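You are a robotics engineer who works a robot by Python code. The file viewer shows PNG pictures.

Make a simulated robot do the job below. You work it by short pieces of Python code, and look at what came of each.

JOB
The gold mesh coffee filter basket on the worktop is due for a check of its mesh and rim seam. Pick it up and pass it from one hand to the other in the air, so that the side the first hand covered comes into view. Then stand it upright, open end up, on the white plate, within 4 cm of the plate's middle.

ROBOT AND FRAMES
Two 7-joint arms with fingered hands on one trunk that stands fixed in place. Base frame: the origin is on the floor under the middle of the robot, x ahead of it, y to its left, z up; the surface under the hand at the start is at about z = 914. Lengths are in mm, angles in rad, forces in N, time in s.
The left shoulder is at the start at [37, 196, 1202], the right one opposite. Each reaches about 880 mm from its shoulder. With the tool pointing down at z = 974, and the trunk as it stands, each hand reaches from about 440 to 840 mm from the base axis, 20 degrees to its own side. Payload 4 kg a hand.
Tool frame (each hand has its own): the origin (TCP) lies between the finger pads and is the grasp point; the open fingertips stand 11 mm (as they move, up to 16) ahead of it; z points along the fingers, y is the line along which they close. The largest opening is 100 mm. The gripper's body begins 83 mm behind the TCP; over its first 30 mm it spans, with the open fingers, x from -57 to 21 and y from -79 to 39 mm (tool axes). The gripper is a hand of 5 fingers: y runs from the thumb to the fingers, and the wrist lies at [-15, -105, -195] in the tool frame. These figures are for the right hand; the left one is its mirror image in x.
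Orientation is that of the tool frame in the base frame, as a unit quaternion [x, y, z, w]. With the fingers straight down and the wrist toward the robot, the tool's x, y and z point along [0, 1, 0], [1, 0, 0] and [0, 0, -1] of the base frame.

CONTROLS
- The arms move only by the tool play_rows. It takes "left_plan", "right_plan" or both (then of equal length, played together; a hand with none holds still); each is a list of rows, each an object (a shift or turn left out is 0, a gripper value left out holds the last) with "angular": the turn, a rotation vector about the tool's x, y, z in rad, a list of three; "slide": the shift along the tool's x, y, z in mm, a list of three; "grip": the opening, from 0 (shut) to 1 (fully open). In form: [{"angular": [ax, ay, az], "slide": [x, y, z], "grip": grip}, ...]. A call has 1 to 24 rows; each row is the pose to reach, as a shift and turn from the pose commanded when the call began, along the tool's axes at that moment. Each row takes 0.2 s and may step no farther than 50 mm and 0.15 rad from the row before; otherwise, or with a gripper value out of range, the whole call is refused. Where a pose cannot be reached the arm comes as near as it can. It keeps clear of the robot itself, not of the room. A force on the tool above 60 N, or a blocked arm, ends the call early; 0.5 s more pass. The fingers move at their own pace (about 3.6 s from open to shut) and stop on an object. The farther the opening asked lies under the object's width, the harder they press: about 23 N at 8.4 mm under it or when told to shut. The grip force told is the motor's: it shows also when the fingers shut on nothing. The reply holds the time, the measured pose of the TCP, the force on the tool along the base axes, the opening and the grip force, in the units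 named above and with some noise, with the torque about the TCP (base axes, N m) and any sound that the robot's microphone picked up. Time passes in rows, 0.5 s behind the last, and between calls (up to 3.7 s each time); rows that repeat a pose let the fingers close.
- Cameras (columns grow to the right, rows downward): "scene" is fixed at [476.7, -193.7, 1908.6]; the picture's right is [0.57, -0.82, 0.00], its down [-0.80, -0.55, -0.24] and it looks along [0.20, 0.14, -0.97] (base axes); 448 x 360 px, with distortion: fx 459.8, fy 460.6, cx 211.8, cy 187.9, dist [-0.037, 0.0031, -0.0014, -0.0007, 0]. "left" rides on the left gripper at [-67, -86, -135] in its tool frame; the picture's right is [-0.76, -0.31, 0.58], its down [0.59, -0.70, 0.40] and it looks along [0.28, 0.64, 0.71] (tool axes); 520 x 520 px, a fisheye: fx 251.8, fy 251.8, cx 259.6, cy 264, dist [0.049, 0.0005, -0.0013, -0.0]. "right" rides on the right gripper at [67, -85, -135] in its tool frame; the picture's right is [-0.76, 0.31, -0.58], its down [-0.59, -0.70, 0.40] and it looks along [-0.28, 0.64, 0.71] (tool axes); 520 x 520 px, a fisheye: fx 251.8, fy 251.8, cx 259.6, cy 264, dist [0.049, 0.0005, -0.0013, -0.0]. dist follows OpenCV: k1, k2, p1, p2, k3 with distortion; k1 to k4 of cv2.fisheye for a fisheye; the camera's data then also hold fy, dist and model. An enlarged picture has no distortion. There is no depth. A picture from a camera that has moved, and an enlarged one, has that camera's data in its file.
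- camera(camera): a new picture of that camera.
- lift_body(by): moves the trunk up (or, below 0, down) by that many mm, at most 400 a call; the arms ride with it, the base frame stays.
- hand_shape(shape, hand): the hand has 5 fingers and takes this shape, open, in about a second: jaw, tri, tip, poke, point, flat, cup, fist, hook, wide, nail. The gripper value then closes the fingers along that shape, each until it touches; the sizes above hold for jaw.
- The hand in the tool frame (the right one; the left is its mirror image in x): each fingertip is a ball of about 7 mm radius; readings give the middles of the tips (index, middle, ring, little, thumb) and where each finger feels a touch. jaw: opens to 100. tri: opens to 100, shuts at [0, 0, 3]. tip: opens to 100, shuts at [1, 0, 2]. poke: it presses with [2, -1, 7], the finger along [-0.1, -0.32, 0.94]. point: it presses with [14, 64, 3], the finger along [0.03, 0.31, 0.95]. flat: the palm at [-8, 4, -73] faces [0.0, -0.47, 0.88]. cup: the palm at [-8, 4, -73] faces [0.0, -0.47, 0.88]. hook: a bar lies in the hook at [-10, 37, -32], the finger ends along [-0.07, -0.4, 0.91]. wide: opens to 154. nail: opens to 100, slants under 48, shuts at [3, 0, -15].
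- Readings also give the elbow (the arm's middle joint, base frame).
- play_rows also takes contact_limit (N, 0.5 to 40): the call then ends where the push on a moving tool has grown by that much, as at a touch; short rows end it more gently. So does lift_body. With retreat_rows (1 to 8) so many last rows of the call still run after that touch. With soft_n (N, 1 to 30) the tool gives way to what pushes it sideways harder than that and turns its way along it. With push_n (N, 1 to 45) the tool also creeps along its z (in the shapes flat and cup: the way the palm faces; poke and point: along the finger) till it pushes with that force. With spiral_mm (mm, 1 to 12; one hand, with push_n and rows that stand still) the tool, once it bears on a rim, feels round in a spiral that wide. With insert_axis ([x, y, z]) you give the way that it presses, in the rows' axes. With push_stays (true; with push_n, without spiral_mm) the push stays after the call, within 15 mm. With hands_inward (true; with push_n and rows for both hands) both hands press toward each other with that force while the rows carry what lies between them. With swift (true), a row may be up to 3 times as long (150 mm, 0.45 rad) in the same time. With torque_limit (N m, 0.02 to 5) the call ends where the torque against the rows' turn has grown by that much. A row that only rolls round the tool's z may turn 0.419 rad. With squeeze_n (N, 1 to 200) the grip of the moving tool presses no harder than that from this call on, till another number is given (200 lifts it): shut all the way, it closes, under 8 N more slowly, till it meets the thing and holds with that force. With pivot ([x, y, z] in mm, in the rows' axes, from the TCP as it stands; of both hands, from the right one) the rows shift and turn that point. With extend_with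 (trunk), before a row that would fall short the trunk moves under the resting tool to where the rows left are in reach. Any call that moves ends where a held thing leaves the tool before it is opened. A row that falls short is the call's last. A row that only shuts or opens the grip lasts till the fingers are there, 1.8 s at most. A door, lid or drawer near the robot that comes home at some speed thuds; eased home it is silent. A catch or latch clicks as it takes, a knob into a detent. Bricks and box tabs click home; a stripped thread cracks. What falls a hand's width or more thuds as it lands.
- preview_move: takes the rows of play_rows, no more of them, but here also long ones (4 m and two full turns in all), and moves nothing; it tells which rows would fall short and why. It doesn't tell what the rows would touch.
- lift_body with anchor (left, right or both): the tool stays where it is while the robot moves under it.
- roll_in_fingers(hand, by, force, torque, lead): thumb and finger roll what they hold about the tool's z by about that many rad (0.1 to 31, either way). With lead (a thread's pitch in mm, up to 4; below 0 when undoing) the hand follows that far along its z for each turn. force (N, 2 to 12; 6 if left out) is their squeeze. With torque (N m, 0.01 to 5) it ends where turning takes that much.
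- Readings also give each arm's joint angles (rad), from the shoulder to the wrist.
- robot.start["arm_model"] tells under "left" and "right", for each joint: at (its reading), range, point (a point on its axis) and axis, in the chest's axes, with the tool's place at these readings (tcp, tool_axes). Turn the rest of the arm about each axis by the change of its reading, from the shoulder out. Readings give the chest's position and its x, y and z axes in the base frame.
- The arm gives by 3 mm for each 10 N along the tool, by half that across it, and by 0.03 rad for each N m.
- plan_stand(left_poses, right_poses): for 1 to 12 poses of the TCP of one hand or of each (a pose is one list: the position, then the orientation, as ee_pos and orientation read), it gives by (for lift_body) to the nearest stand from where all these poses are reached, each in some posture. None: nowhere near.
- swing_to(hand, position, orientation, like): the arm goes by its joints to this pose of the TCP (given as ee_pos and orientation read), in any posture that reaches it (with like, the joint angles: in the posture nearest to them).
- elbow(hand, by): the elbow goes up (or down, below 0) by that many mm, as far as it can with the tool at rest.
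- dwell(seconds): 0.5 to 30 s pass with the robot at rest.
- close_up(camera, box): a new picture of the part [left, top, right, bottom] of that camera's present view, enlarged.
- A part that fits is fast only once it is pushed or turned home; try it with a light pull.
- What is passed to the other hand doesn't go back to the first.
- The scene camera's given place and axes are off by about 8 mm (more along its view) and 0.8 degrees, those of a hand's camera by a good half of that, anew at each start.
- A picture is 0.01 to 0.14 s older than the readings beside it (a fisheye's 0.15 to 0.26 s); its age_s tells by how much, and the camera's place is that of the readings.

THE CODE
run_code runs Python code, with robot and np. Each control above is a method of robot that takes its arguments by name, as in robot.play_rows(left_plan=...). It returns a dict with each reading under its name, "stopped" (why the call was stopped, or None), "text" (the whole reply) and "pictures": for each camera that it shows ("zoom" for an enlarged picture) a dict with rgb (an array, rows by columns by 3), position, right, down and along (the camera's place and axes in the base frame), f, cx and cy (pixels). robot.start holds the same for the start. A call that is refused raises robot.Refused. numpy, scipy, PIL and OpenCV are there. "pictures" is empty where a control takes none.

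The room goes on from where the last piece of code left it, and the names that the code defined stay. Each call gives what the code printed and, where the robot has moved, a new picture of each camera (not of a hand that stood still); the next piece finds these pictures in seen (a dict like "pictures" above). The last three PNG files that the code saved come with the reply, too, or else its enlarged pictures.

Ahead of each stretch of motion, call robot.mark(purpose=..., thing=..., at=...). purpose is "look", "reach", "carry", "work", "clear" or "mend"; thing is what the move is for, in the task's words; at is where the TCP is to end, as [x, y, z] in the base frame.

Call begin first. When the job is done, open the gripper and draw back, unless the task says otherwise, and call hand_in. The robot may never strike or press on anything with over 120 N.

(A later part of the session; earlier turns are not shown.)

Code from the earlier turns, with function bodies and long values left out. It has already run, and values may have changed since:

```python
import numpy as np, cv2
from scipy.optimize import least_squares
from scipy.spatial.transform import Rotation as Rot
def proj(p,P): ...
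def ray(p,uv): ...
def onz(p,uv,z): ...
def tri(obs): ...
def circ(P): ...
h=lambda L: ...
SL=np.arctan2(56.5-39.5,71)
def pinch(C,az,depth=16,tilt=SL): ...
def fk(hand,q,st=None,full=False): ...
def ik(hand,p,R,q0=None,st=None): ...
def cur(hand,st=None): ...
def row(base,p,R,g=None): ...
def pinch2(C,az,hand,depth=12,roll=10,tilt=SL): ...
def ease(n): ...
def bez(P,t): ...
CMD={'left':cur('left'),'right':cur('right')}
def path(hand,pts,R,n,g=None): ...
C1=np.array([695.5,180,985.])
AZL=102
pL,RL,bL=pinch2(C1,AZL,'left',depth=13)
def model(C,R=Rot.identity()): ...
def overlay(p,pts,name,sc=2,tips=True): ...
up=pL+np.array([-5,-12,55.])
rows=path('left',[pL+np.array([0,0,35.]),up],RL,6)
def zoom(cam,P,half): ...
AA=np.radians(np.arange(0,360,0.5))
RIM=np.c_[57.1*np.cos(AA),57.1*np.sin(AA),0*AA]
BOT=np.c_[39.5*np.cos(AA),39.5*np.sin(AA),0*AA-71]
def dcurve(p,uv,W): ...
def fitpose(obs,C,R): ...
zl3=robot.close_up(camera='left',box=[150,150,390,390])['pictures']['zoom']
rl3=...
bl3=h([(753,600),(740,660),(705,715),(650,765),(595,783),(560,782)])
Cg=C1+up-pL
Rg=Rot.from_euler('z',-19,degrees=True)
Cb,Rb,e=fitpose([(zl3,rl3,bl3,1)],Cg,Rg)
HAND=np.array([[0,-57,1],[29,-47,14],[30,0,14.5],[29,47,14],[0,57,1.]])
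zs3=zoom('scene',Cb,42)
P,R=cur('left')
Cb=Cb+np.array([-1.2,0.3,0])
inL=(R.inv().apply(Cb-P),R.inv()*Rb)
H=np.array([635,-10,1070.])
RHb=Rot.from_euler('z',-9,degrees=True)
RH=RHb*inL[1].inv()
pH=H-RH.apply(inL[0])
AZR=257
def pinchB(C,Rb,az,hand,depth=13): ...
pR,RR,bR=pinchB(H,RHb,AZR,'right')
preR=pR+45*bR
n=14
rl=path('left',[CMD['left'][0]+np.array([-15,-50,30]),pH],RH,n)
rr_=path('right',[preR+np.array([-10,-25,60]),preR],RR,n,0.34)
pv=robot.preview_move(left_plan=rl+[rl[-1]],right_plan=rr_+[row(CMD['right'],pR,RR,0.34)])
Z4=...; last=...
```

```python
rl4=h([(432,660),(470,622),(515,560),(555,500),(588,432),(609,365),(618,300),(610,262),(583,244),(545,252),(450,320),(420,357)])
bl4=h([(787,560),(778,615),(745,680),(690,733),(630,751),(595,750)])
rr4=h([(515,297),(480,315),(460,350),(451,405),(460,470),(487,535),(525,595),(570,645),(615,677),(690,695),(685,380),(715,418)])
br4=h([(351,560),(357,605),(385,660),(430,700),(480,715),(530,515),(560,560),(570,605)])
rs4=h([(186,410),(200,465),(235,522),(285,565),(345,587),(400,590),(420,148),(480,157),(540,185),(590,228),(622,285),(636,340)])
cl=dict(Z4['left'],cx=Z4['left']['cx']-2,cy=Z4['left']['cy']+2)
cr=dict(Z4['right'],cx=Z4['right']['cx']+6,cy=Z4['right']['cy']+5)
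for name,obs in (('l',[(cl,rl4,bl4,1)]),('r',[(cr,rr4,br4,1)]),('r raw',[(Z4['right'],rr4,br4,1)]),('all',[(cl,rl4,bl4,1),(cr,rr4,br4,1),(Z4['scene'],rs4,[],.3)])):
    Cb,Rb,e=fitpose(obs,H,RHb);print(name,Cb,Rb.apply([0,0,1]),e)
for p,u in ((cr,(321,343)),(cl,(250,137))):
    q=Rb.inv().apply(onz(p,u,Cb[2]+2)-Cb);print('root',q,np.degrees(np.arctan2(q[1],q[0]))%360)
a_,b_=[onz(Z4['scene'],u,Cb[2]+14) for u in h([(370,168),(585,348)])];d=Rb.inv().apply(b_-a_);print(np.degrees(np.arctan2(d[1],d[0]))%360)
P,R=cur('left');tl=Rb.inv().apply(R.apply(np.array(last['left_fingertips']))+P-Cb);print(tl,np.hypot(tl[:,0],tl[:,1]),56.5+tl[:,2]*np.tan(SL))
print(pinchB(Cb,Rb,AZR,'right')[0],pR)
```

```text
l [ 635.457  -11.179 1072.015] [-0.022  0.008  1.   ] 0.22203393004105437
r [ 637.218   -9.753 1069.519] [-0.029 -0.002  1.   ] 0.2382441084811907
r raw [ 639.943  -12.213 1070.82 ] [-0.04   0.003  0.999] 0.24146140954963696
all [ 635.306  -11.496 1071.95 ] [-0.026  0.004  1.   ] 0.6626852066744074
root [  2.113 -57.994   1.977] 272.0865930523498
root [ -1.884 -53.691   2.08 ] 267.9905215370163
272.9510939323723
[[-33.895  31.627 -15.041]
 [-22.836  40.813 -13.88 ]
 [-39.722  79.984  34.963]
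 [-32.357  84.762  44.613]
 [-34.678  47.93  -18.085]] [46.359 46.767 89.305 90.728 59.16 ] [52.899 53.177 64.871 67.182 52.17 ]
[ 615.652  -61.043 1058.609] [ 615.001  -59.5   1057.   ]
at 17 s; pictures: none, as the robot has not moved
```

```python
Cb=np.array([636,-11,1071.3])
pR,RR,bR=pinchB(Cb,Rb,AZR,'right',depth=13.5)
robot.mark(purpose='reach',thing='gold mesh coffee filter basket',at=[float(v) for v in pR])
rows=path('right',[pR],RR,5,0.24)
last=robot.play_rows(right_plan=rows,contact_limit=3)
print(last['stopped'],last['right_ee_pos'],last['right_wrist_force'],pR,last.get('right_touch'),last.get('left_touch'))
if last['stopped'] is None and not last.get('right_touch'):
    CMD['right']=(pR,RR)
    last=robot.play_rows(right_plan=[{'grip':0.0}],squeeze_n=14)
print(last['text'])
Z5={}
for cam,hf in (('scene',48),('left',120),('right',120)):
    Z5[cam]=zoom(cam,H-[0,0,20],hf);overlay(Z5[cam],np.r_[model(Cb,Rb),Rb.apply(HAND)+Cb],f'ov_{cam}.png')
```

```text
right max step 13.8 0.008
None [618.1, -61.0, 1058.4] [-0.1, -0.4, 0.1] [ 616.403  -60.438 1057.46 ] None [[-10.3, 2.3, 3.1], [7.1, 1.1, 2.8], None, None, [-0.2, -2.9, 2.9]]
t: 22.2
left_ee_pos: [612.4, 35.4, 1058.5]
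left_orientation: [0.96, 0.201, 0.13, 0.147]
left_wrist_force: [-0.1, 1.2, -0.4]
left_mean force: [0.11, 0.25, -0.44]
left_torque: [0.04, -0.03, -0.02]
left_width: 0.0
left_grasp_force: 13.8
left_shape: tri
left_fingertips: [[-8.6, 6.7, 2.2], [5.7, 5.0, 3.0], [22.1, -19.4, -54.8], [32.4, -16.6, -62.3], [-1.3, -8.4, 2.7]]
left_touch: [[-9.8, 1.9, 2.2], [6.8, 0.4, 3.3], -, -, [-0.3, -3.2, 3.3]]
left_joint angles: [1.143, 0.599, -0.834, 1.655, 1.356, -1.026, -0.426]
left_elbow: [311.2, 374.1, 1078.3]
right_ee_pos: [616.3, -62.6, 1059.3]
right_orientation: [0.196, 0.968, 0.1, 0.12]
right_wrist_force: [0.2, -0.5, -0.2]
right_mean force: [-0.16, -0.22, 0.07]
right_torque: [0.0, -0.01, 0.04]
right_width: 4.6
right_grasp_force: 14.0
right_shape: tri
right_fingertips: [[7.5, 9.9, 2.4], [-8.8, 10.1, 4.0], [-22.7, -18.5, -46.6], [-31.6, -17.1, -54.6], [0.1, -2.7, 1.7]]
right_touch: [[7.3, 4.6, 1.2], [-9.0, 4.8, 4.1], -, -, [0.0, 1.7, 2.6]]
right_joint angles: [1.1, 0.531, -0.677, 1.606, 1.288, -1.246, -0.494]
right_elbow: [313.5, -352.2, 1068.3]
right joints allow a turn about the tool's z of: [1.92, -2.443]
trunk travel left (down, up): [-400.0, 347.0]
chest position: [17.8, 0.9, 1202.8]
chest axes: [[0.9983, -0.0002, -0.0584], [0.0002, 1.0, 0.0], [0.0584, 0.0, 0.9983]]
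at 22 s; pictures: scene, right, ov_scene.png, ov_left.png, ov_right.png
```

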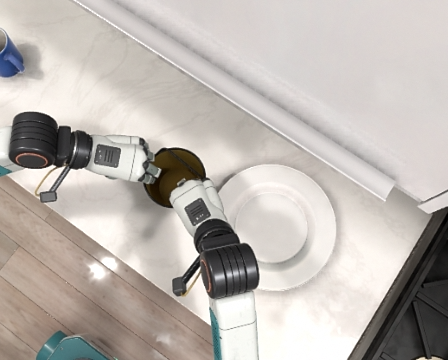

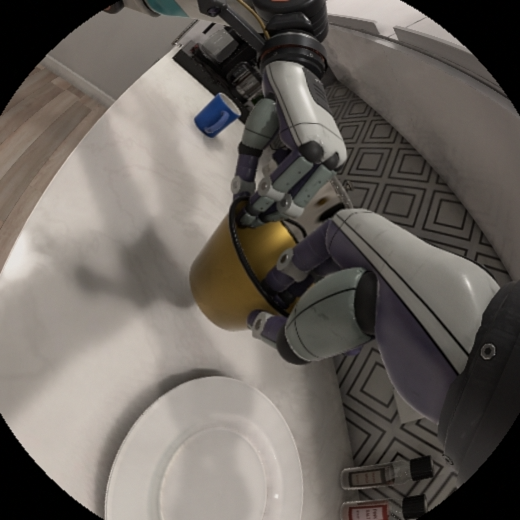

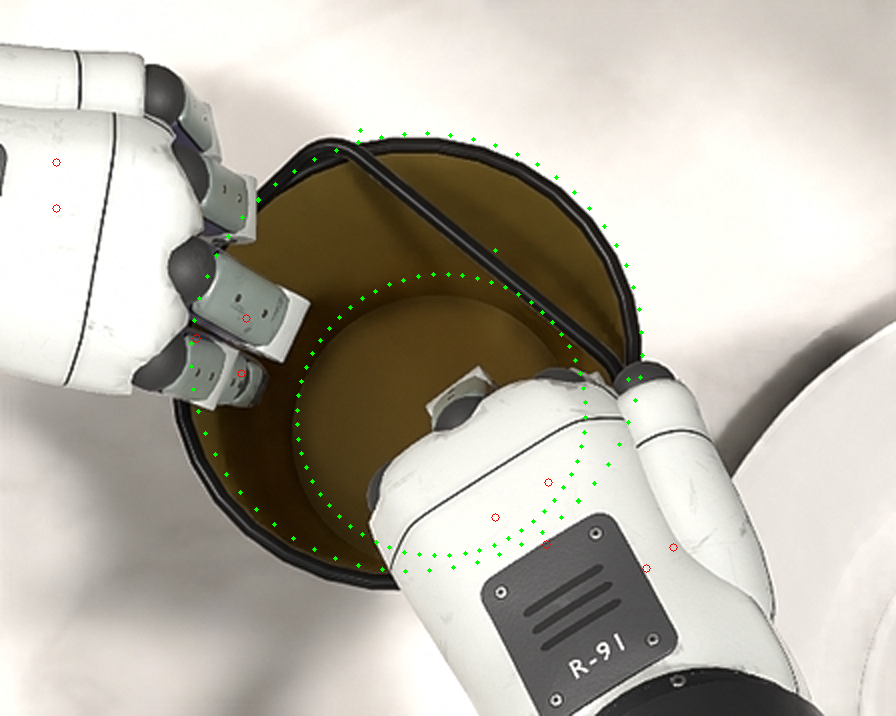

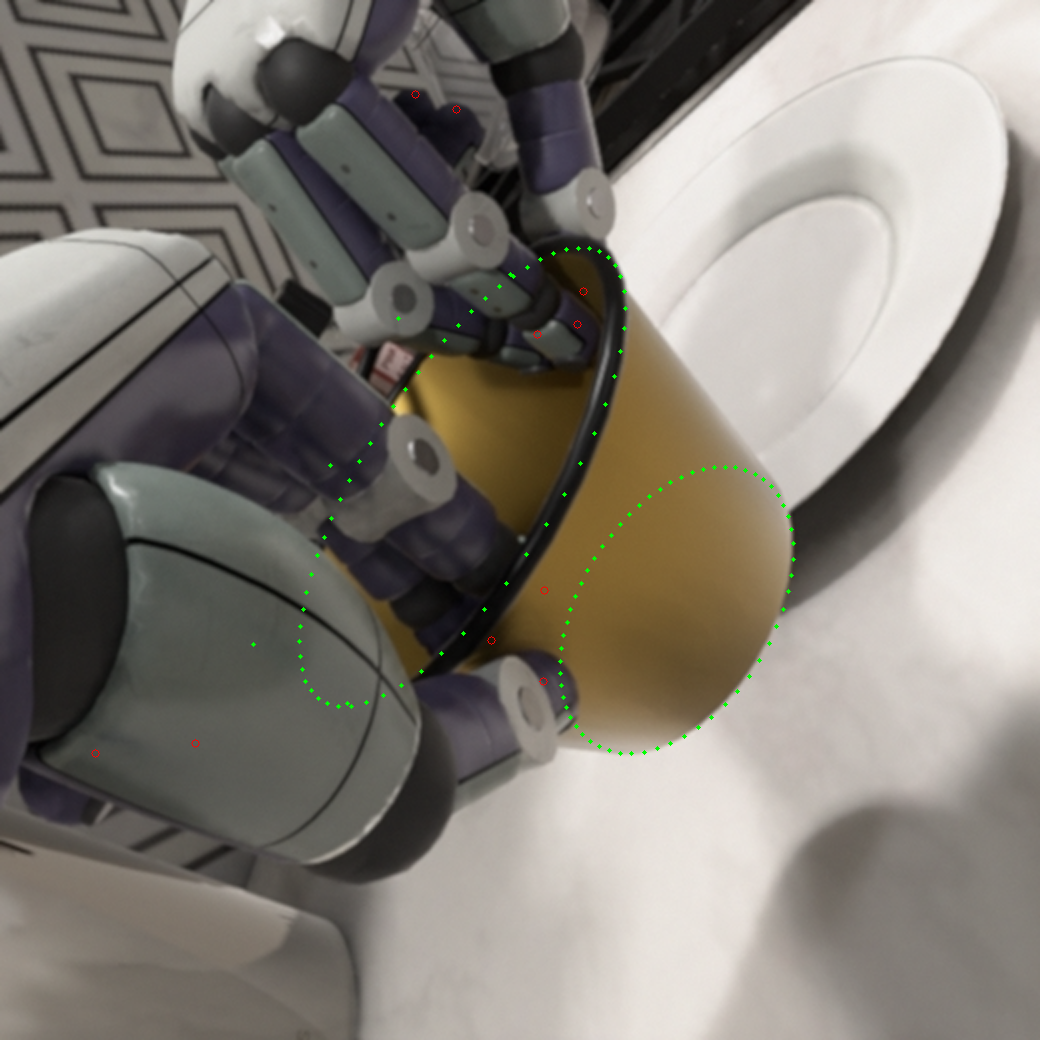

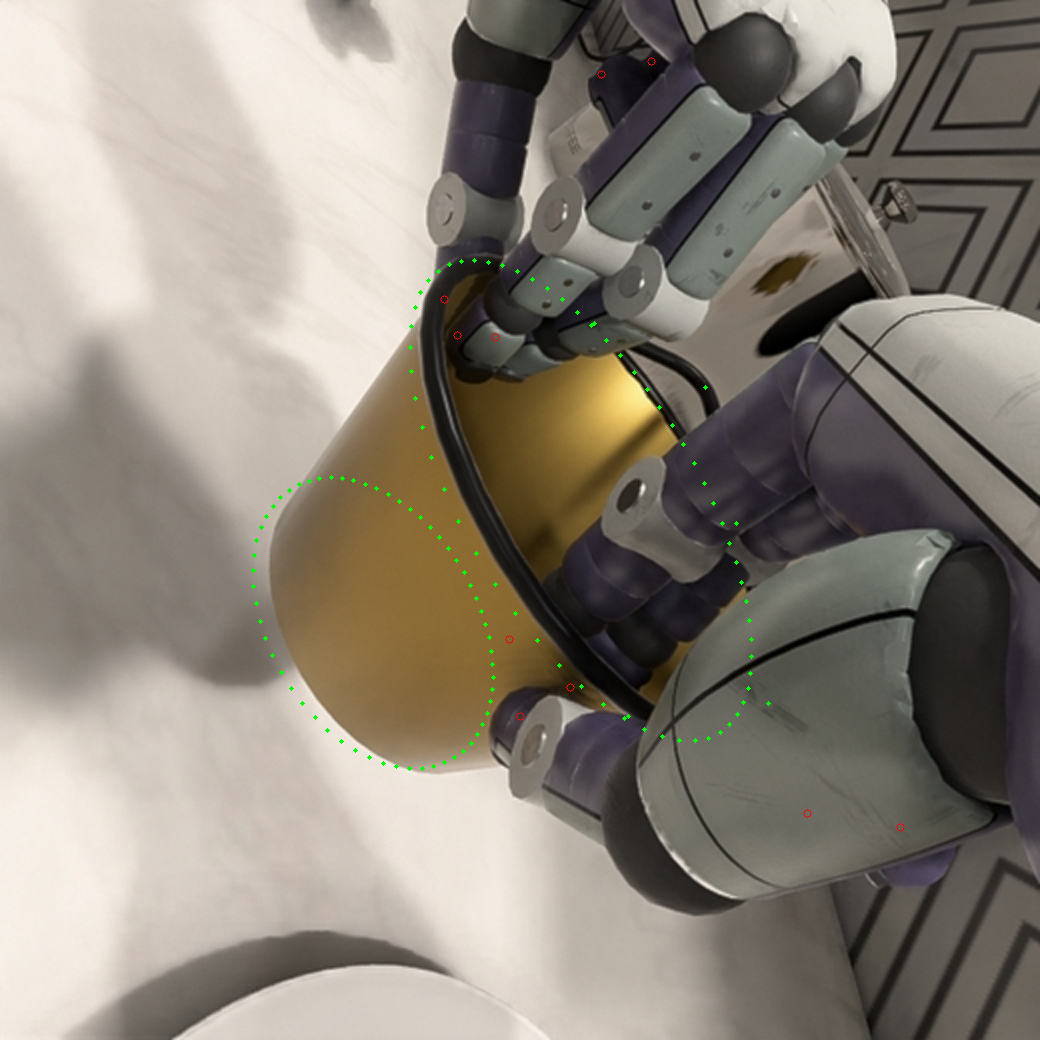

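```python
bLH=pinchB(Cb,Rb,123,'left')[2]
away=np.array([560,175,1125.])
robot.mark(purpose='clear',thing='gold mesh coffee filter basket',at=[float(v) for v in away])
last=robot.play_rows(left_plan=[{'grip':0.25}])
print(last['stopped'],last['left_width'],last.get('left_touch'),last.get('right_touch'))
if last['stopped'] is None and not last.get('left_touch') and last.get('right_touch'):
    rows=path('left',[pH+55*bLH,pH+80*bLH+np.array([-5,15,0]),away],RH,9)
    last=robot.play_rows(left_plan=rows);CMD['left']=(away,RH)
print(last['text'])
Z6={}
for cam,hf in (('scene',48),('left',65),('right',120)):
    Z6[cam]=zoom(cam,H-[0,0,30],hf);overlay(Z6[cam],np.r_[model(Cb,Rb),Rb.apply(HAND)+Cb][::3],f'ov_{cam}.png')
```

```text
None 26.3 None [[7.7, 5.8, 2.2], [-8.9, 5.4, 3.9], None, None, [-0.3, 1.5, 3.0]]
left max step 33.5 0.0
t: 26.2
left_ee_pos: [559.5, 174.4, 1126.5]
left_orientation: [0.96, 0.2, 0.131, 0.148]
left_wrist_force: [0.0, -0.4, 0.7]
left_torque: [0.0, -0.06, 0.01]
left_width: 26.3
left_grasp_force: 0.0
left_shape: tri
left_fingertips: [[-8.8, 18.9, 3.2], [9.3, 18.9, 4.0], [22.3, -16.7, -41.2], [32.9, -16.3, -49.1], [0.4, -20.0, 2.0]]
left_joint angles: [1.114, 0.932, -0.632, 1.791, 1.672, -1.161, -0.553]
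left_elbow: [239.4, 459.8, 1115.8]
right_ee_pos: [617.4, -61.2, 1058.2]
right_orientation: [0.196, 0.968, 0.1, 0.119]
right_wrist_force: [0.7, 0.0, -0.4]
right_torque: [-0.01, 0.01, -0.02]
right_width: 3.4
right_grasp_force: 13.6
right_shape: tri
right_fingertips: [[6.9, 11.5, 3.6], [-10.7, 8.2, 3.3], [-22.5, -18.2, -54.9], [-32.0, -17.5, -62.3], [0.1, -2.7, 1.7]]
right_touch: [[7.6, 5.5, 2.9], [-9.6, 4.3, 2.7], -, -, [-0.6, 1.7, 2.0]]
right_joint angles: [1.101, 0.529, -0.677, 1.607, 1.286, -1.246, -0.489]
right_elbow: [314.8, -353.6, 1065.8]
left joints allow a turn about the tool's z of: [2.618, -3.142]
trunk travel left (down, up): [-400.0, 347.0]
chest position: [18.0, -0.7, 1202.6]
chest axes: [[0.9983, 0.0002, -0.0588], [-0.0002, 1.0, 0.0], [0.0588, 0.0, 0.9983]]
at 26 s; pictures: scene, left, ov_scene.png, ov_left.png, ov_right.png
```

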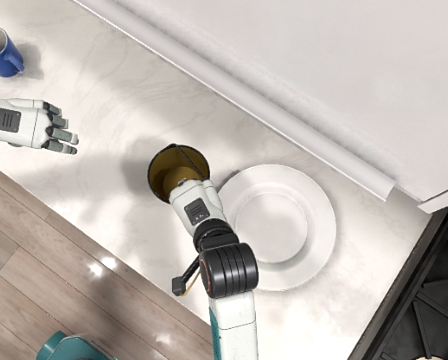

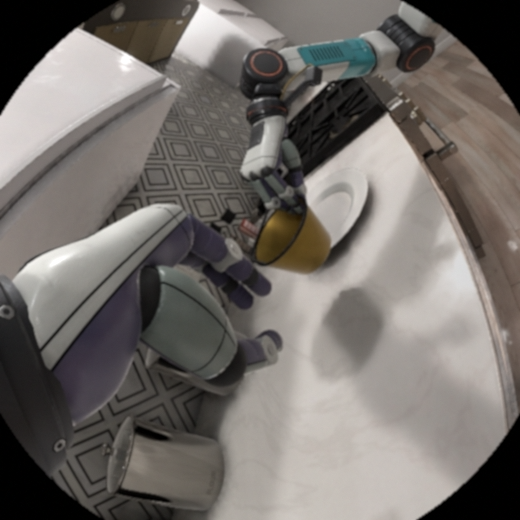

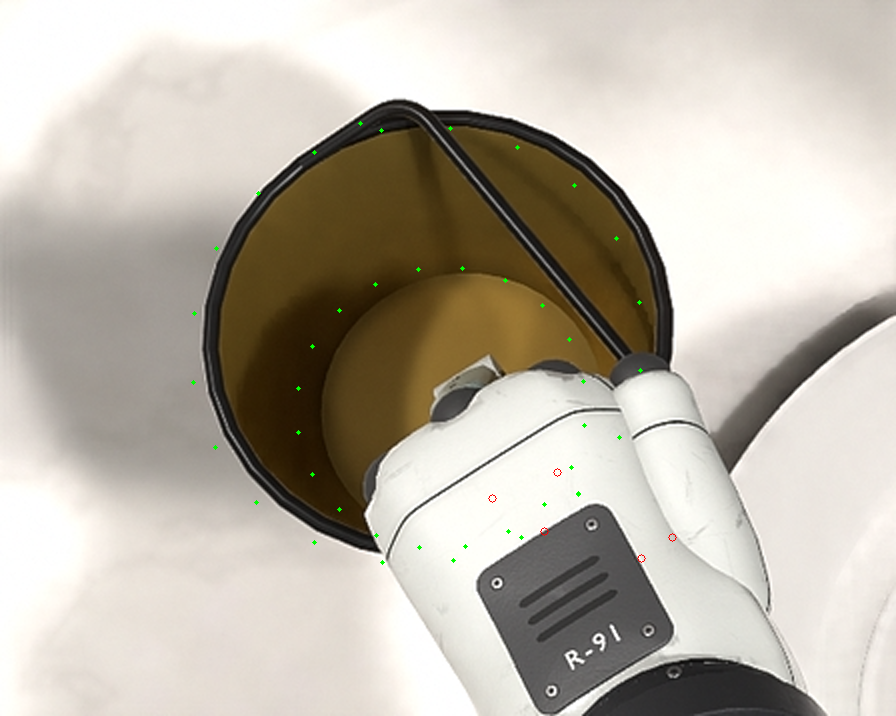

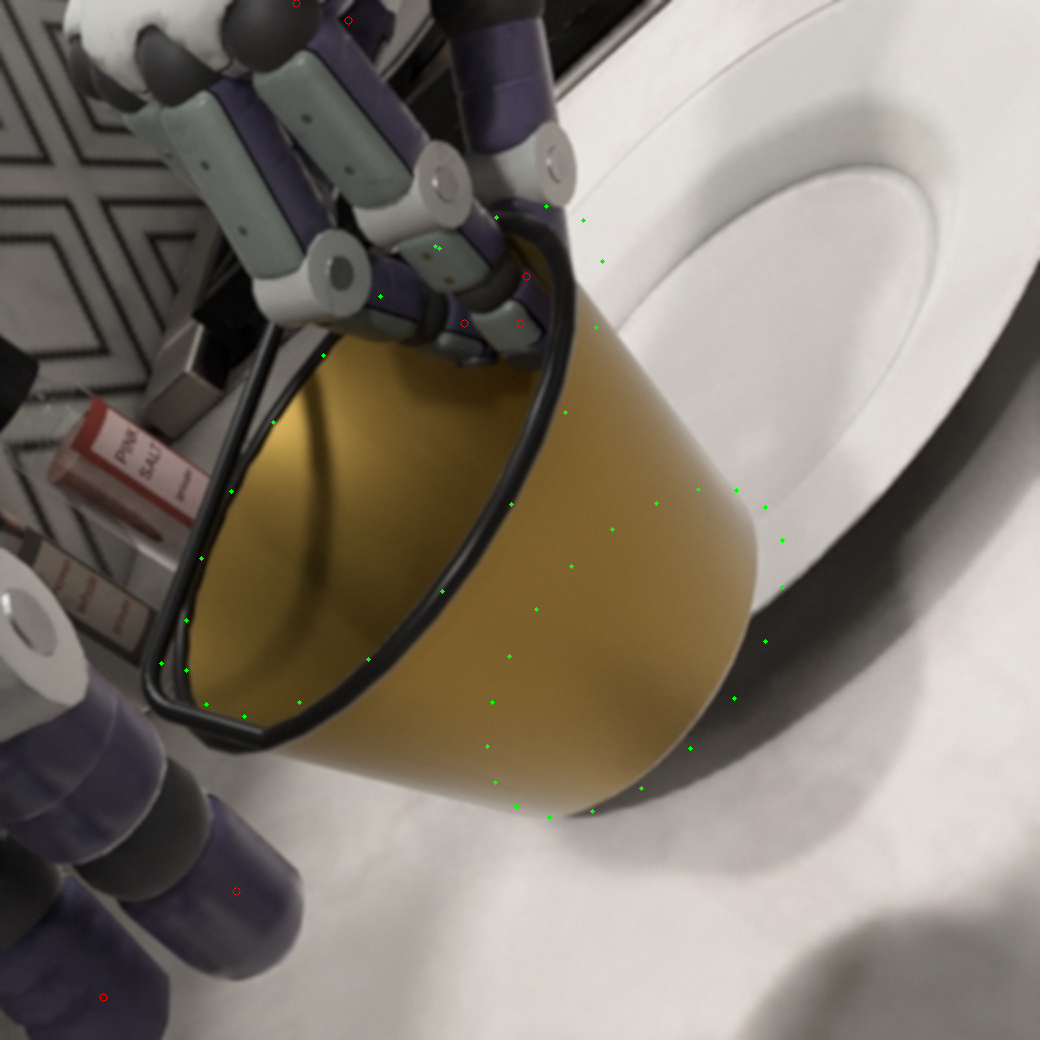

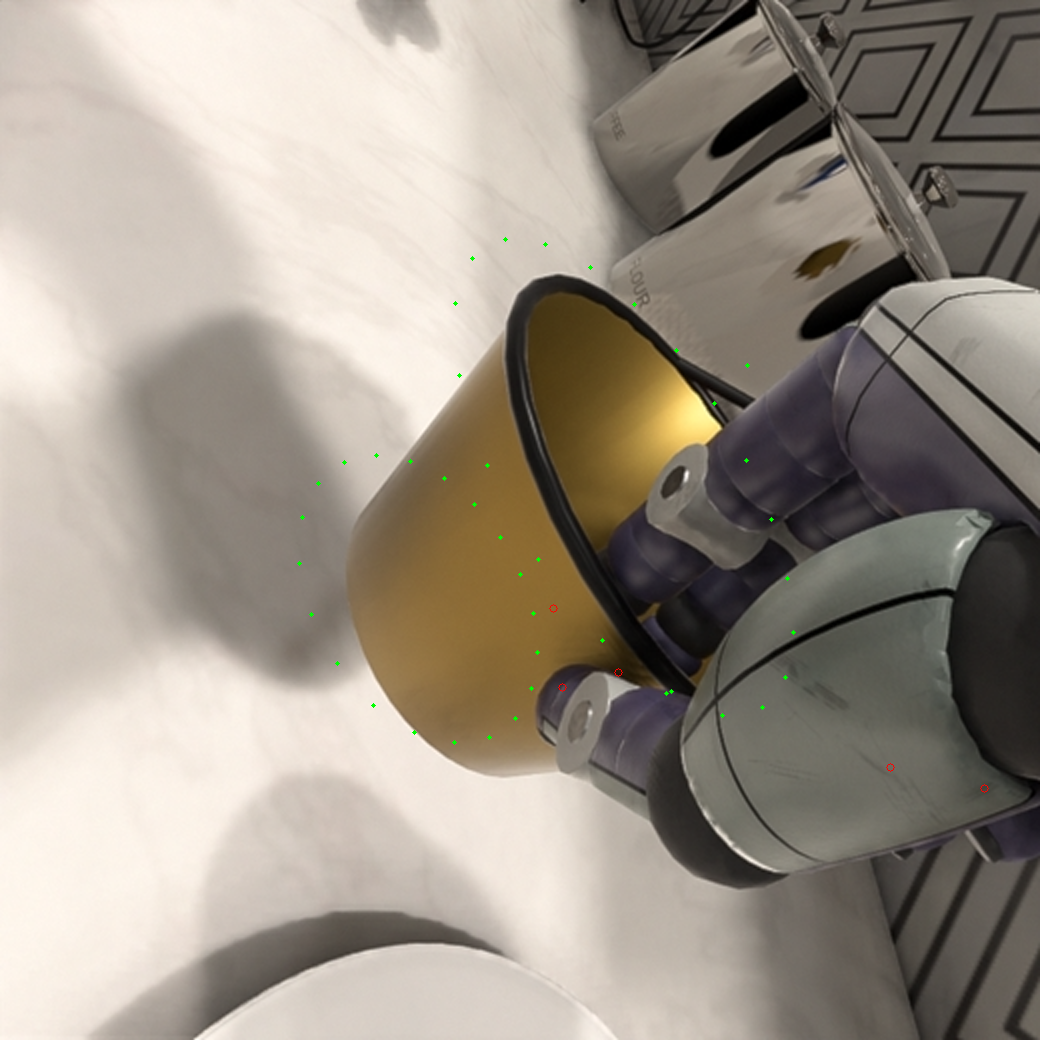

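```python
rl6=h([(520,222),(550,243),(563,300),(553,380),(522,465),(475,550),(415,630),(350,695),(295,732),(235,741),(180,660),(270,432),(310,365)])
bl6=h([(758,570),(748,630),(715,700),(665,760),(610,800),(565,817)])
rr6=h([(675,680),(635,630),(590,565),(552,495),(527,430),(515,360),(523,305),(555,283),(595,295),(640,327),(705,398)])
br6=h([(347,570),(356,630),(385,695),(430,750),(475,773),(510,777)])
rs6=h([(360,538),(300,507),(250,460),(220,400),(210,335),(225,260),(262,198),(470,119),(540,137),(605,183),(648,245),(665,320)])
bs6=h([(322,410),(335,350),(380,298),(460,272),(520,283),(340,475)])
cl=dict(Z6['left'],cx=Z6['left']['cx']-5,cy=Z6['left']['cy']+5)
cr=dict(Z6['right'],cx=Z6['right']['cx']+6,cy=Z6['right']['cy']+5)
for name,obs in (('l',[(cl,rl6,bl6,1)]),('r',[(cr,rr6,br6,1)]),('all',[(cl,rl6,bl6,1),(cr,rr6,br6,1),(Z6['scene'],rs6,bs6,.3)])):
    C6,R6,e=fitpose(obs,Cb,Rb);print(name,C6,R6.apply([0,0,1]),e)
PL=np.array([690,-215,920.])
a=np.radians(np.arange(0,360,10))
plate=np.r_[np.c_[77*np.cos(a),77*np.sin(a),0*a],np.c_[135*np.cos(a),135*np.sin(a),0*a+18],[[0,0,0]]]+PL
ZP={}
for cam,hf in (('scene',75),('right',115)):
    ZP[cam]=zoom(cam,PL,hf);overlay(ZP[cam],plate,f'pl_{cam}.png',tips=False)
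overlay(Z5['left'],plate,'pl_left.png',tips=False)
```

```text
l [ 643.181  -15.174 1068.024] [0.023 0.057 0.998] 0.3721562006316021
r [ 647.742  -12.107 1070.478] [0.008 0.05  0.999] 0.20413321613431637
all [ 642.14   -11.847 1070.611] [0.024 0.068 0.997] 1.191357474984161
at 26 s; pictures: pl_scene.png, pl_right.png, pl_left.png
```

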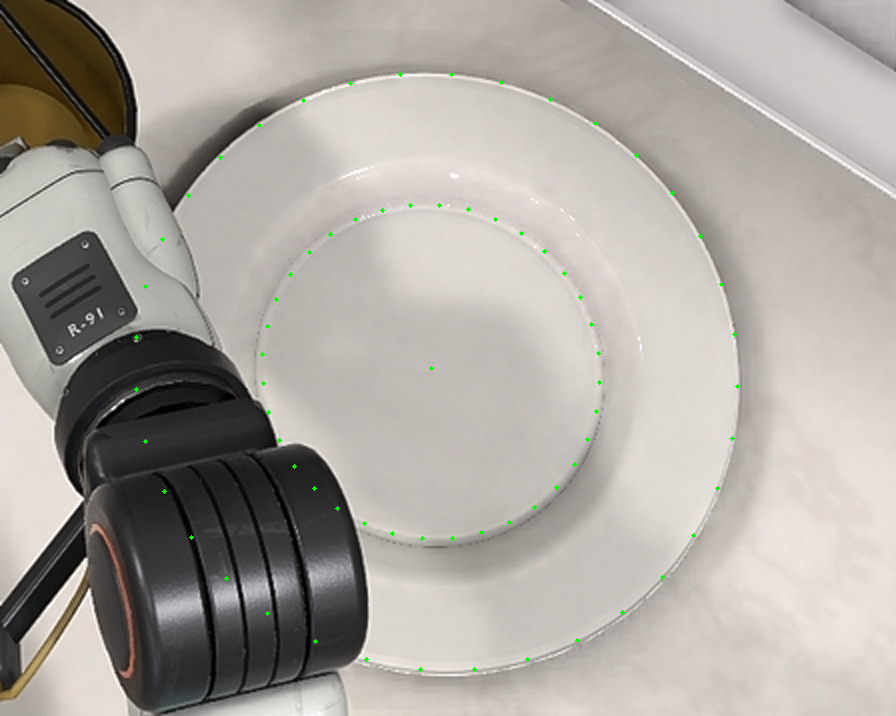

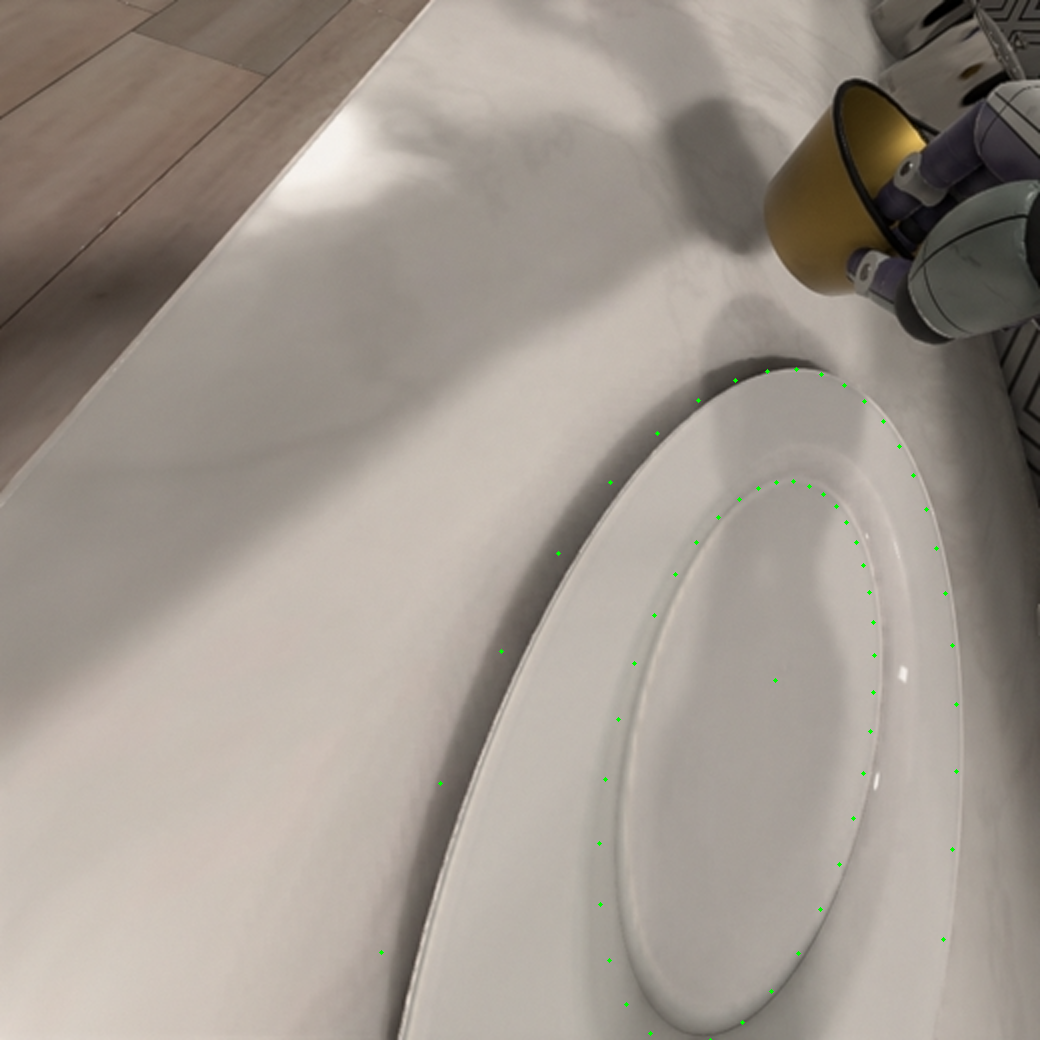

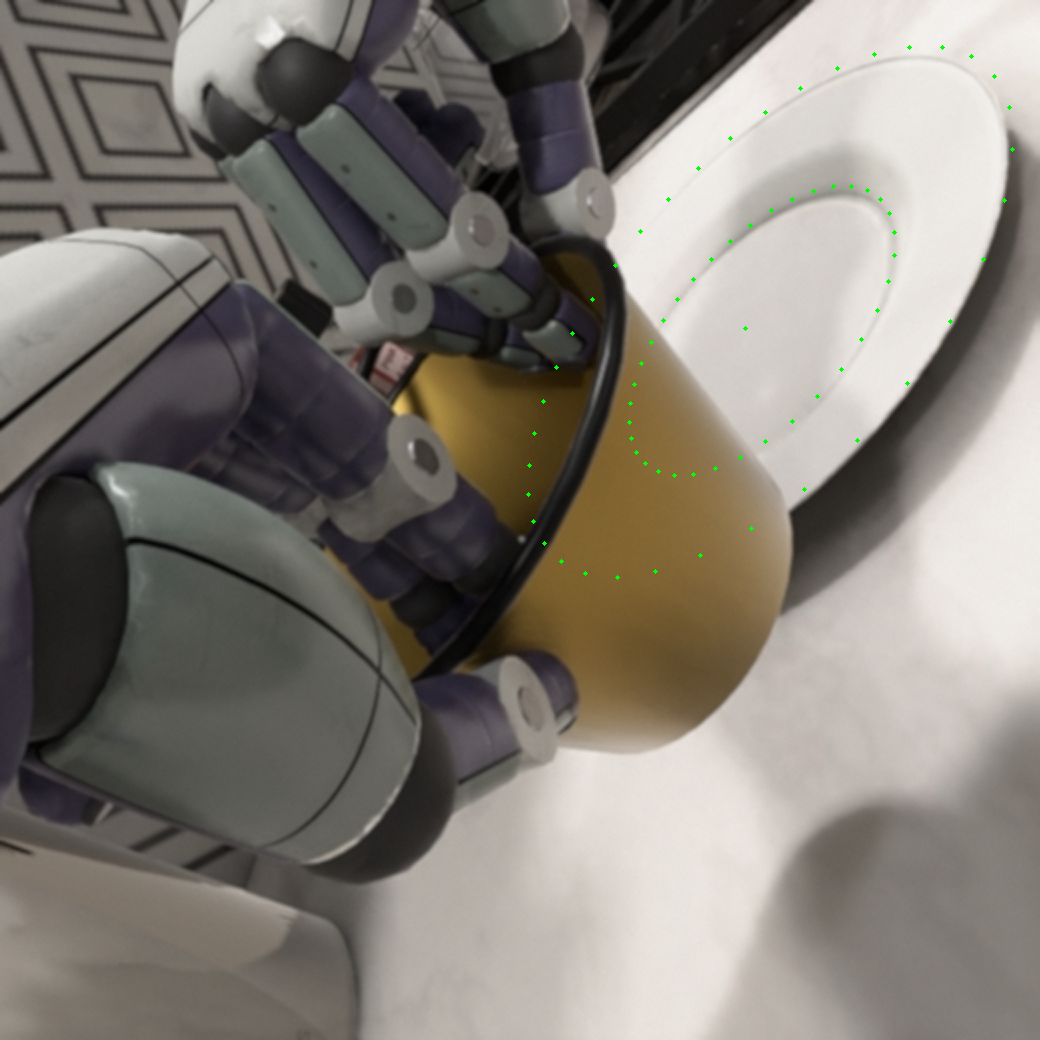

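```python
P,R=cur('right')
C6=np.array([644,-13,1070.]);ax=np.array([0.018,0.057,0.998]);ax/=np.linalg.norm(ax)
Rt=Rot.from_rotvec(np.cross([0,0,1],ax));R6=Rt*Rot.from_euler('z',-19,degrees=True)
inR=(R.inv().apply(C6-P),R.inv()*R6)
PL=np.array([692,-214,921.])
CF=PL+[0,0,71];RFb=Rot.from_euler('z',-27,degrees=True)
RF=RFb*inR[1].inv();pF=CF-RF.apply(inR[0])
ab=pF+[0,0,14]
print(pF,ik('right',pF,RF))
rows=path('right',[np.array([pF[0]-12,pF[1]+50,1062]),pF+[0,0,70],ab],RF,12)
pv=robot.preview_move(right_plan=rows);print(pv['text'])
if 'fall short' not in pv['text']:
    robot.mark(purpose='carry',thing='gold mesh coffee filter basket',at=[float(v) for v in pF])
    last=robot.play_rows(right_plan=rows);CMD['right']=(ab,RF)
    print(last['text'])
    Z7={}
    plate=np.r_[np.c_[77*np.cos(a),77*np.sin(a),0*a]]+PL
    for cam,hf in (('scene',75),('left',50),('right',135)):
        Z7[cam]=zoom(cam,CF-[0,0,30],hf);overlay(Z7[cam],np.r_[model(CF+[0,0,14],RFb)[::2],plate],f'ov_{cam}.png')
```

```text
[ 659.296 -257.306  976.996] (array([ 0.905,  0.716, -0.465,  1.311,  1.493, -1.152, -0.951]), np.float64(0.0011931719854621188))
right max step 35.1 0.019
every row is in reach
right fingertips at the last pose, as now bent (base frame): [[659.0, -244.0, 991.0], [672.0, -256.0, 993.0], [652.0, -295.0, 1042.0], [658.0, -299.0, 1052.0], [658.0, -260.0, 989.0]]
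t: 28.9
left_ee_pos: [559.3, 174.2, 1126.9]
left_orientation: [0.96, 0.2, 0.13, 0.147]
left_wrist_force: [-0.4, -0.9, 0.5]
left_torque: [-0.01, 0.01, -0.01]
left_width: 26.3
left_grasp_force: 0.1
left_shape: tri
left_fingertips: [[-8.8, 18.9, 3.2], [9.3, 18.9, 4.0], [22.3, -16.7, -41.2], [32.9, -16.3, -49.1], [0.4, -20.0, 2.0]]
left_joint angles: [1.114, 0.932, -0.63, 1.791, 1.672, -1.162, -0.552]
left_elbow: [241.8, 459.6, 1112.9]
right_ee_pos: [659.8, -258.6, 990.2]
right_orientation: [0.264, 0.948, 0.12, 0.13]
right_wrist_force: [0.3, 0.1, -0.7]
right_torque: [-0.02, 0.02, -0.02]
right_width: 3.0
right_grasp_force: 13.7
right_shape: tri
right_fingertips: [[6.8, 10.4, 3.2], [-9.3, 9.3, 2.9], [-22.5, -18.2, -54.9], [-32.0, -17.5, -62.3], [0.1, -2.7, 1.7]]
right_touch: [[7.9, 4.6, 2.8], [-7.5, 4.2, 3.4], -, -, [0.5, 2.3, 3.3]]
right_joint angles: [0.942, 0.74, -0.497, 1.316, 1.518, -1.157, -0.932]
right_elbow: [260.5, -414.8, 1054.9]
right joints allow a turn about the tool's z of: [4.014, -1.222]
trunk travel left (down, up): [-400.0, 347.0]
chest position: [17.9, -0.8, 1202.7]
chest axes: [[0.9983, -0.0001, -0.0587], [0.0001, 1.0, 0.0001], [0.0587, -0.0001, 0.9983]]
at 29 s; pictures: scene, right, ov_scene.png, ov_left.png, ov_right.png
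```

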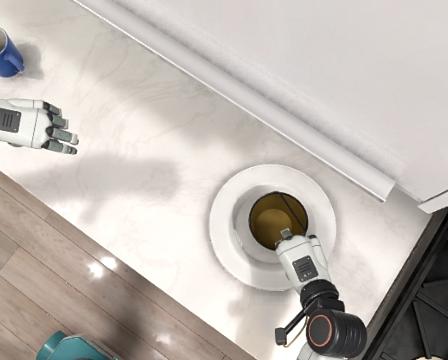

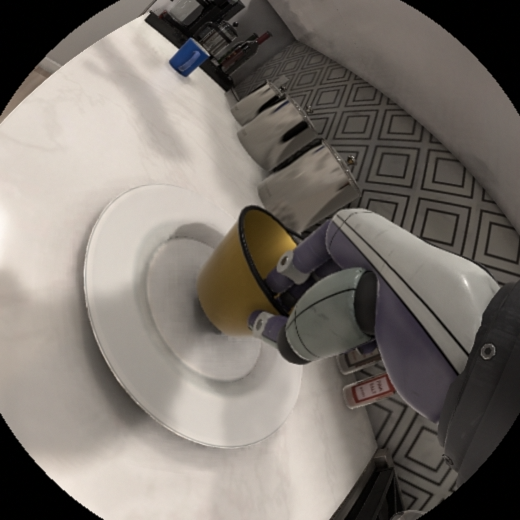

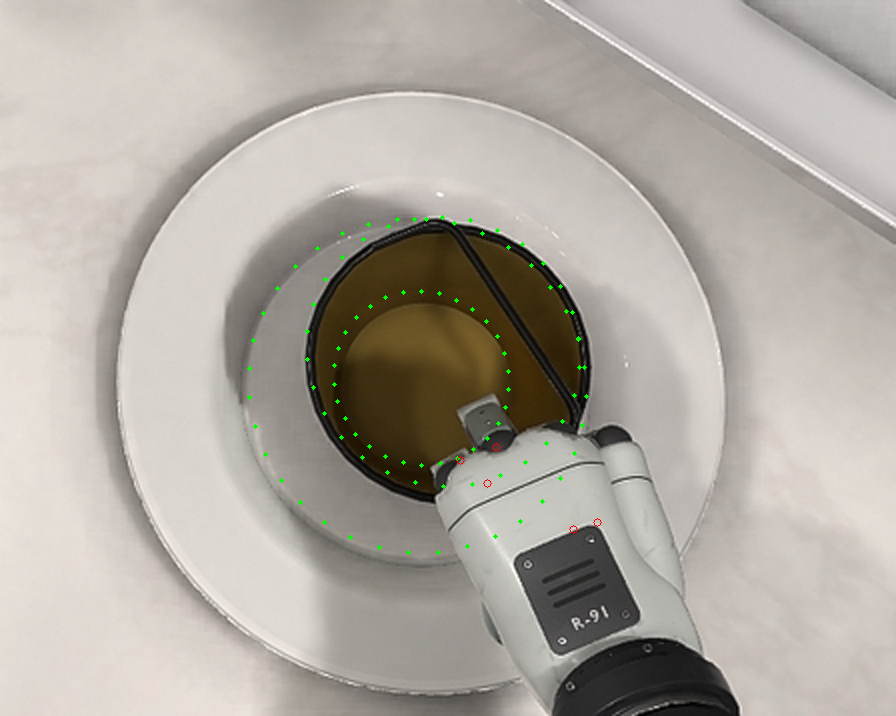

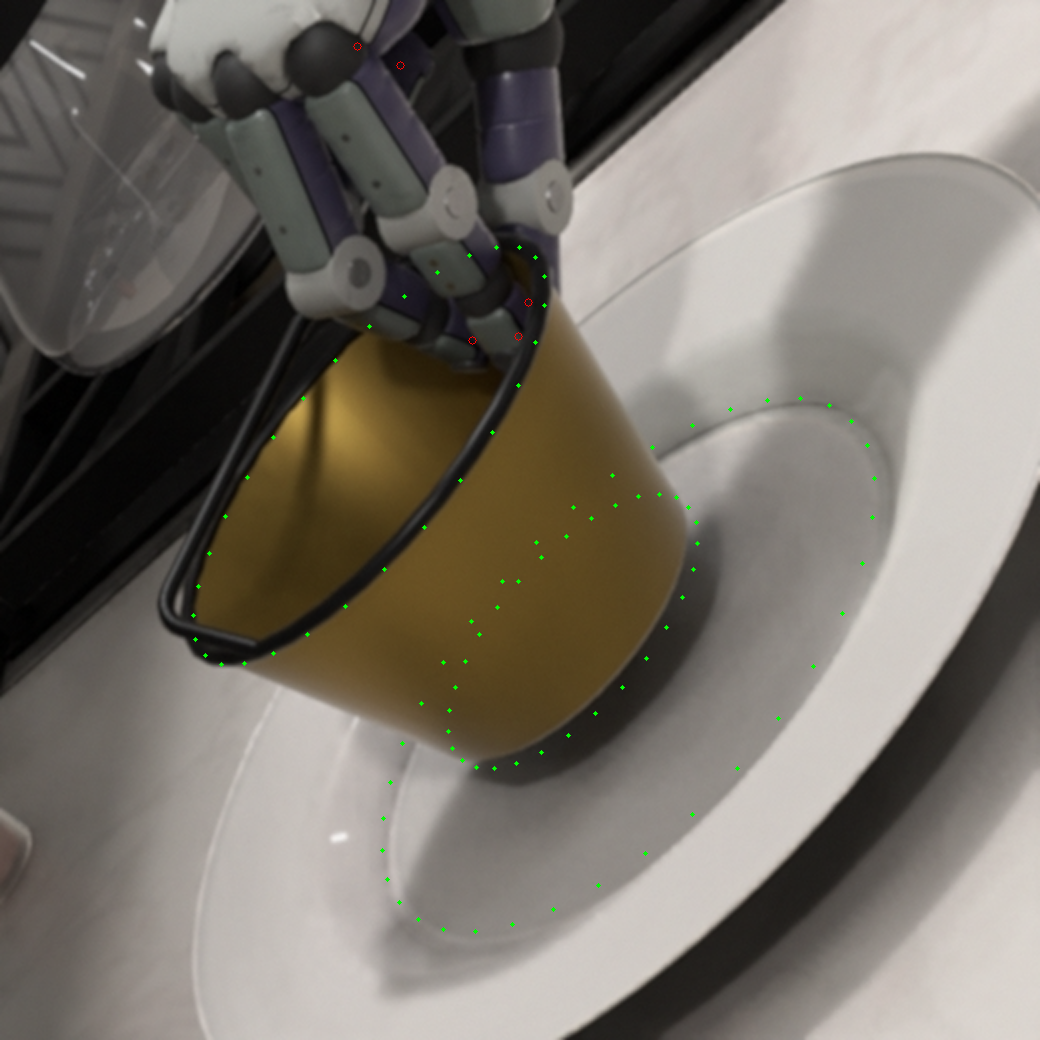

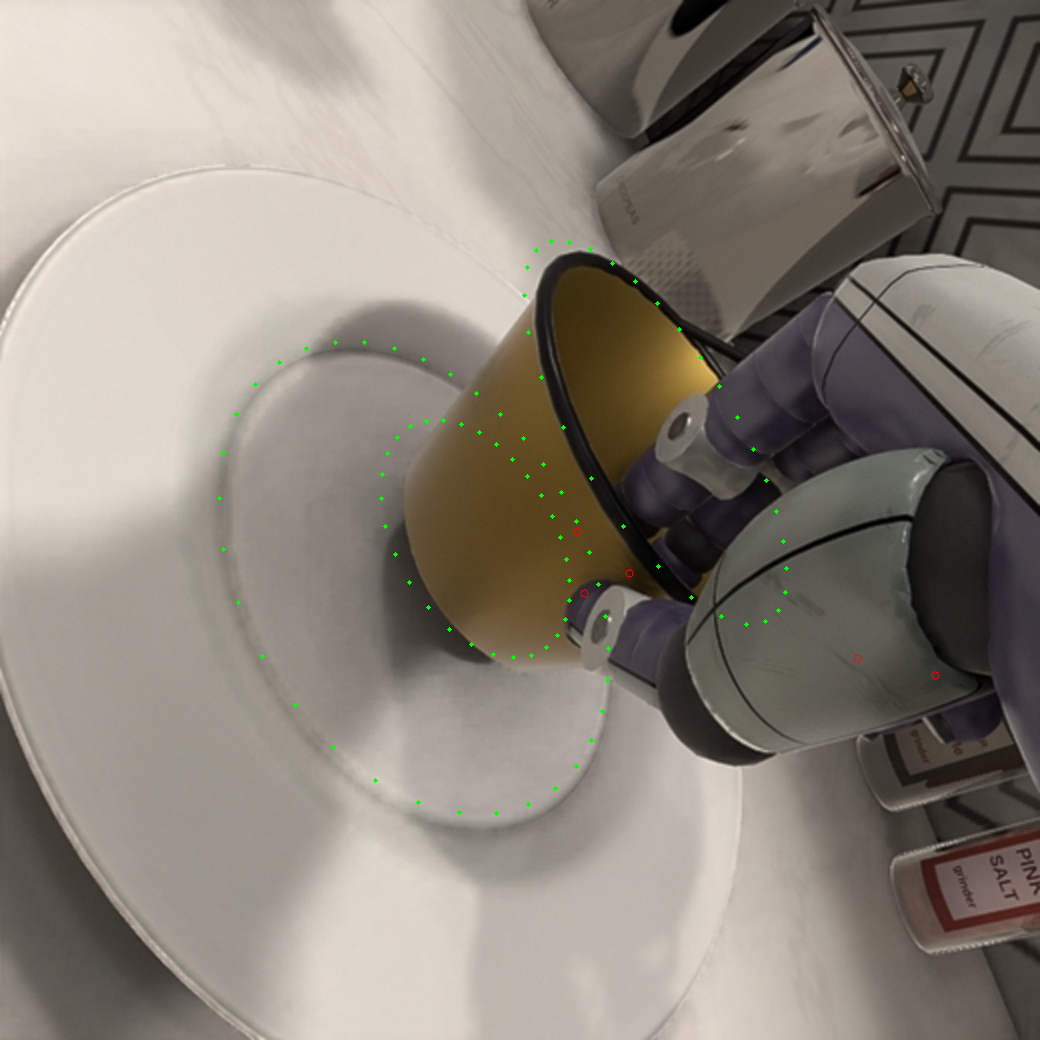

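```python
robot.mark(purpose='carry',thing='gold mesh coffee filter basket',at=[float(v) for v in pF])
rows=[row(CMD['right'],ab-[0,0,d],RF) for d in (3,6,8,10,12,13.5,15,16.5,18,19.5,21)]
last=robot.play_rows(right_plan=rows,contact_limit=2)
print(last['text'])
dz=last['right_ee_pos'][2]-pF[2];print(dz)
for cam,hf in (('left',50),('right',135)):
    Z7[cam]=zoom(cam,CF-[0,0,30],hf);overlay(Z7[cam],np.r_[model(CF+[0,0,dz],RFb)[::2],plate],f'ov_{cam}.png')
```

```text
t: 31.6
left_ee_pos: [559.3, 174.4, 1126.8]
left_orientation: [0.96, 0.2, 0.13, 0.147]
left_wrist_force: [0.6, 1.0, -0.1]
left_torque: [0.0, 0.0, 0.01]
left_width: 26.3
left_grasp_force: 0.0
left_shape: tri
left_fingertips: [[-8.8, 18.9, 3.2], [9.3, 18.9, 4.0], [22.3, -16.7, -41.2], [32.9, -16.3, -49.1], [0.4, -20.0, 2.0]]
left_joint angles: [1.114, 0.932, -0.63, 1.791, 1.672, -1.162, -0.552]
left_elbow: [241.8, 459.6, 1112.9]
right_ee_pos: [658.8, -258.0, 976.9]
right_orientation: [0.264, 0.948, 0.12, 0.13]
right_wrist_force: [-0.3, -0.5, 0.6]
right_torque: [0.01, 0.0, -0.03]
right_width: 2.3
right_grasp_force: 14.2
right_shape: tri
right_fingertips: [[6.8, 10.4, 3.2], [-7.2, 8.6, 2.1], [-22.5, -18.2, -54.9], [-32.0, -17.5, -62.3], [0.1, -2.7, 1.7]]
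right_touch: [[8.1, 4.9, 3.1], [-6.7, 4.6, 3.4], -, -, [-1.2, 2.2, 2.5]]
right_joint angles: [0.913, 0.735, -0.494, 1.312, 1.517, -1.136, -0.955]
right_elbow: [256.9, -416.5, 1047.5]
right joints allow a turn about the tool's z of: [2.618, -1.396]
trunk travel left (down, up): [-399.0, 348.0]
chest position: [17.8, -0.7, 1202.7]
chest axes: [[0.9983, -0.0002, -0.0587], [0.0002, 1.0, 0.0], [0.0587, 0.0, 0.9983]]
stopped in row 11 (right hand): the force on the tool changed by as much as was asked; the commanded pose now lies on the row's line, as far along as the tool got
-0.09612285990795044
at 32 s; pictures: scene, right, ov_left.png, ov_right.png
```

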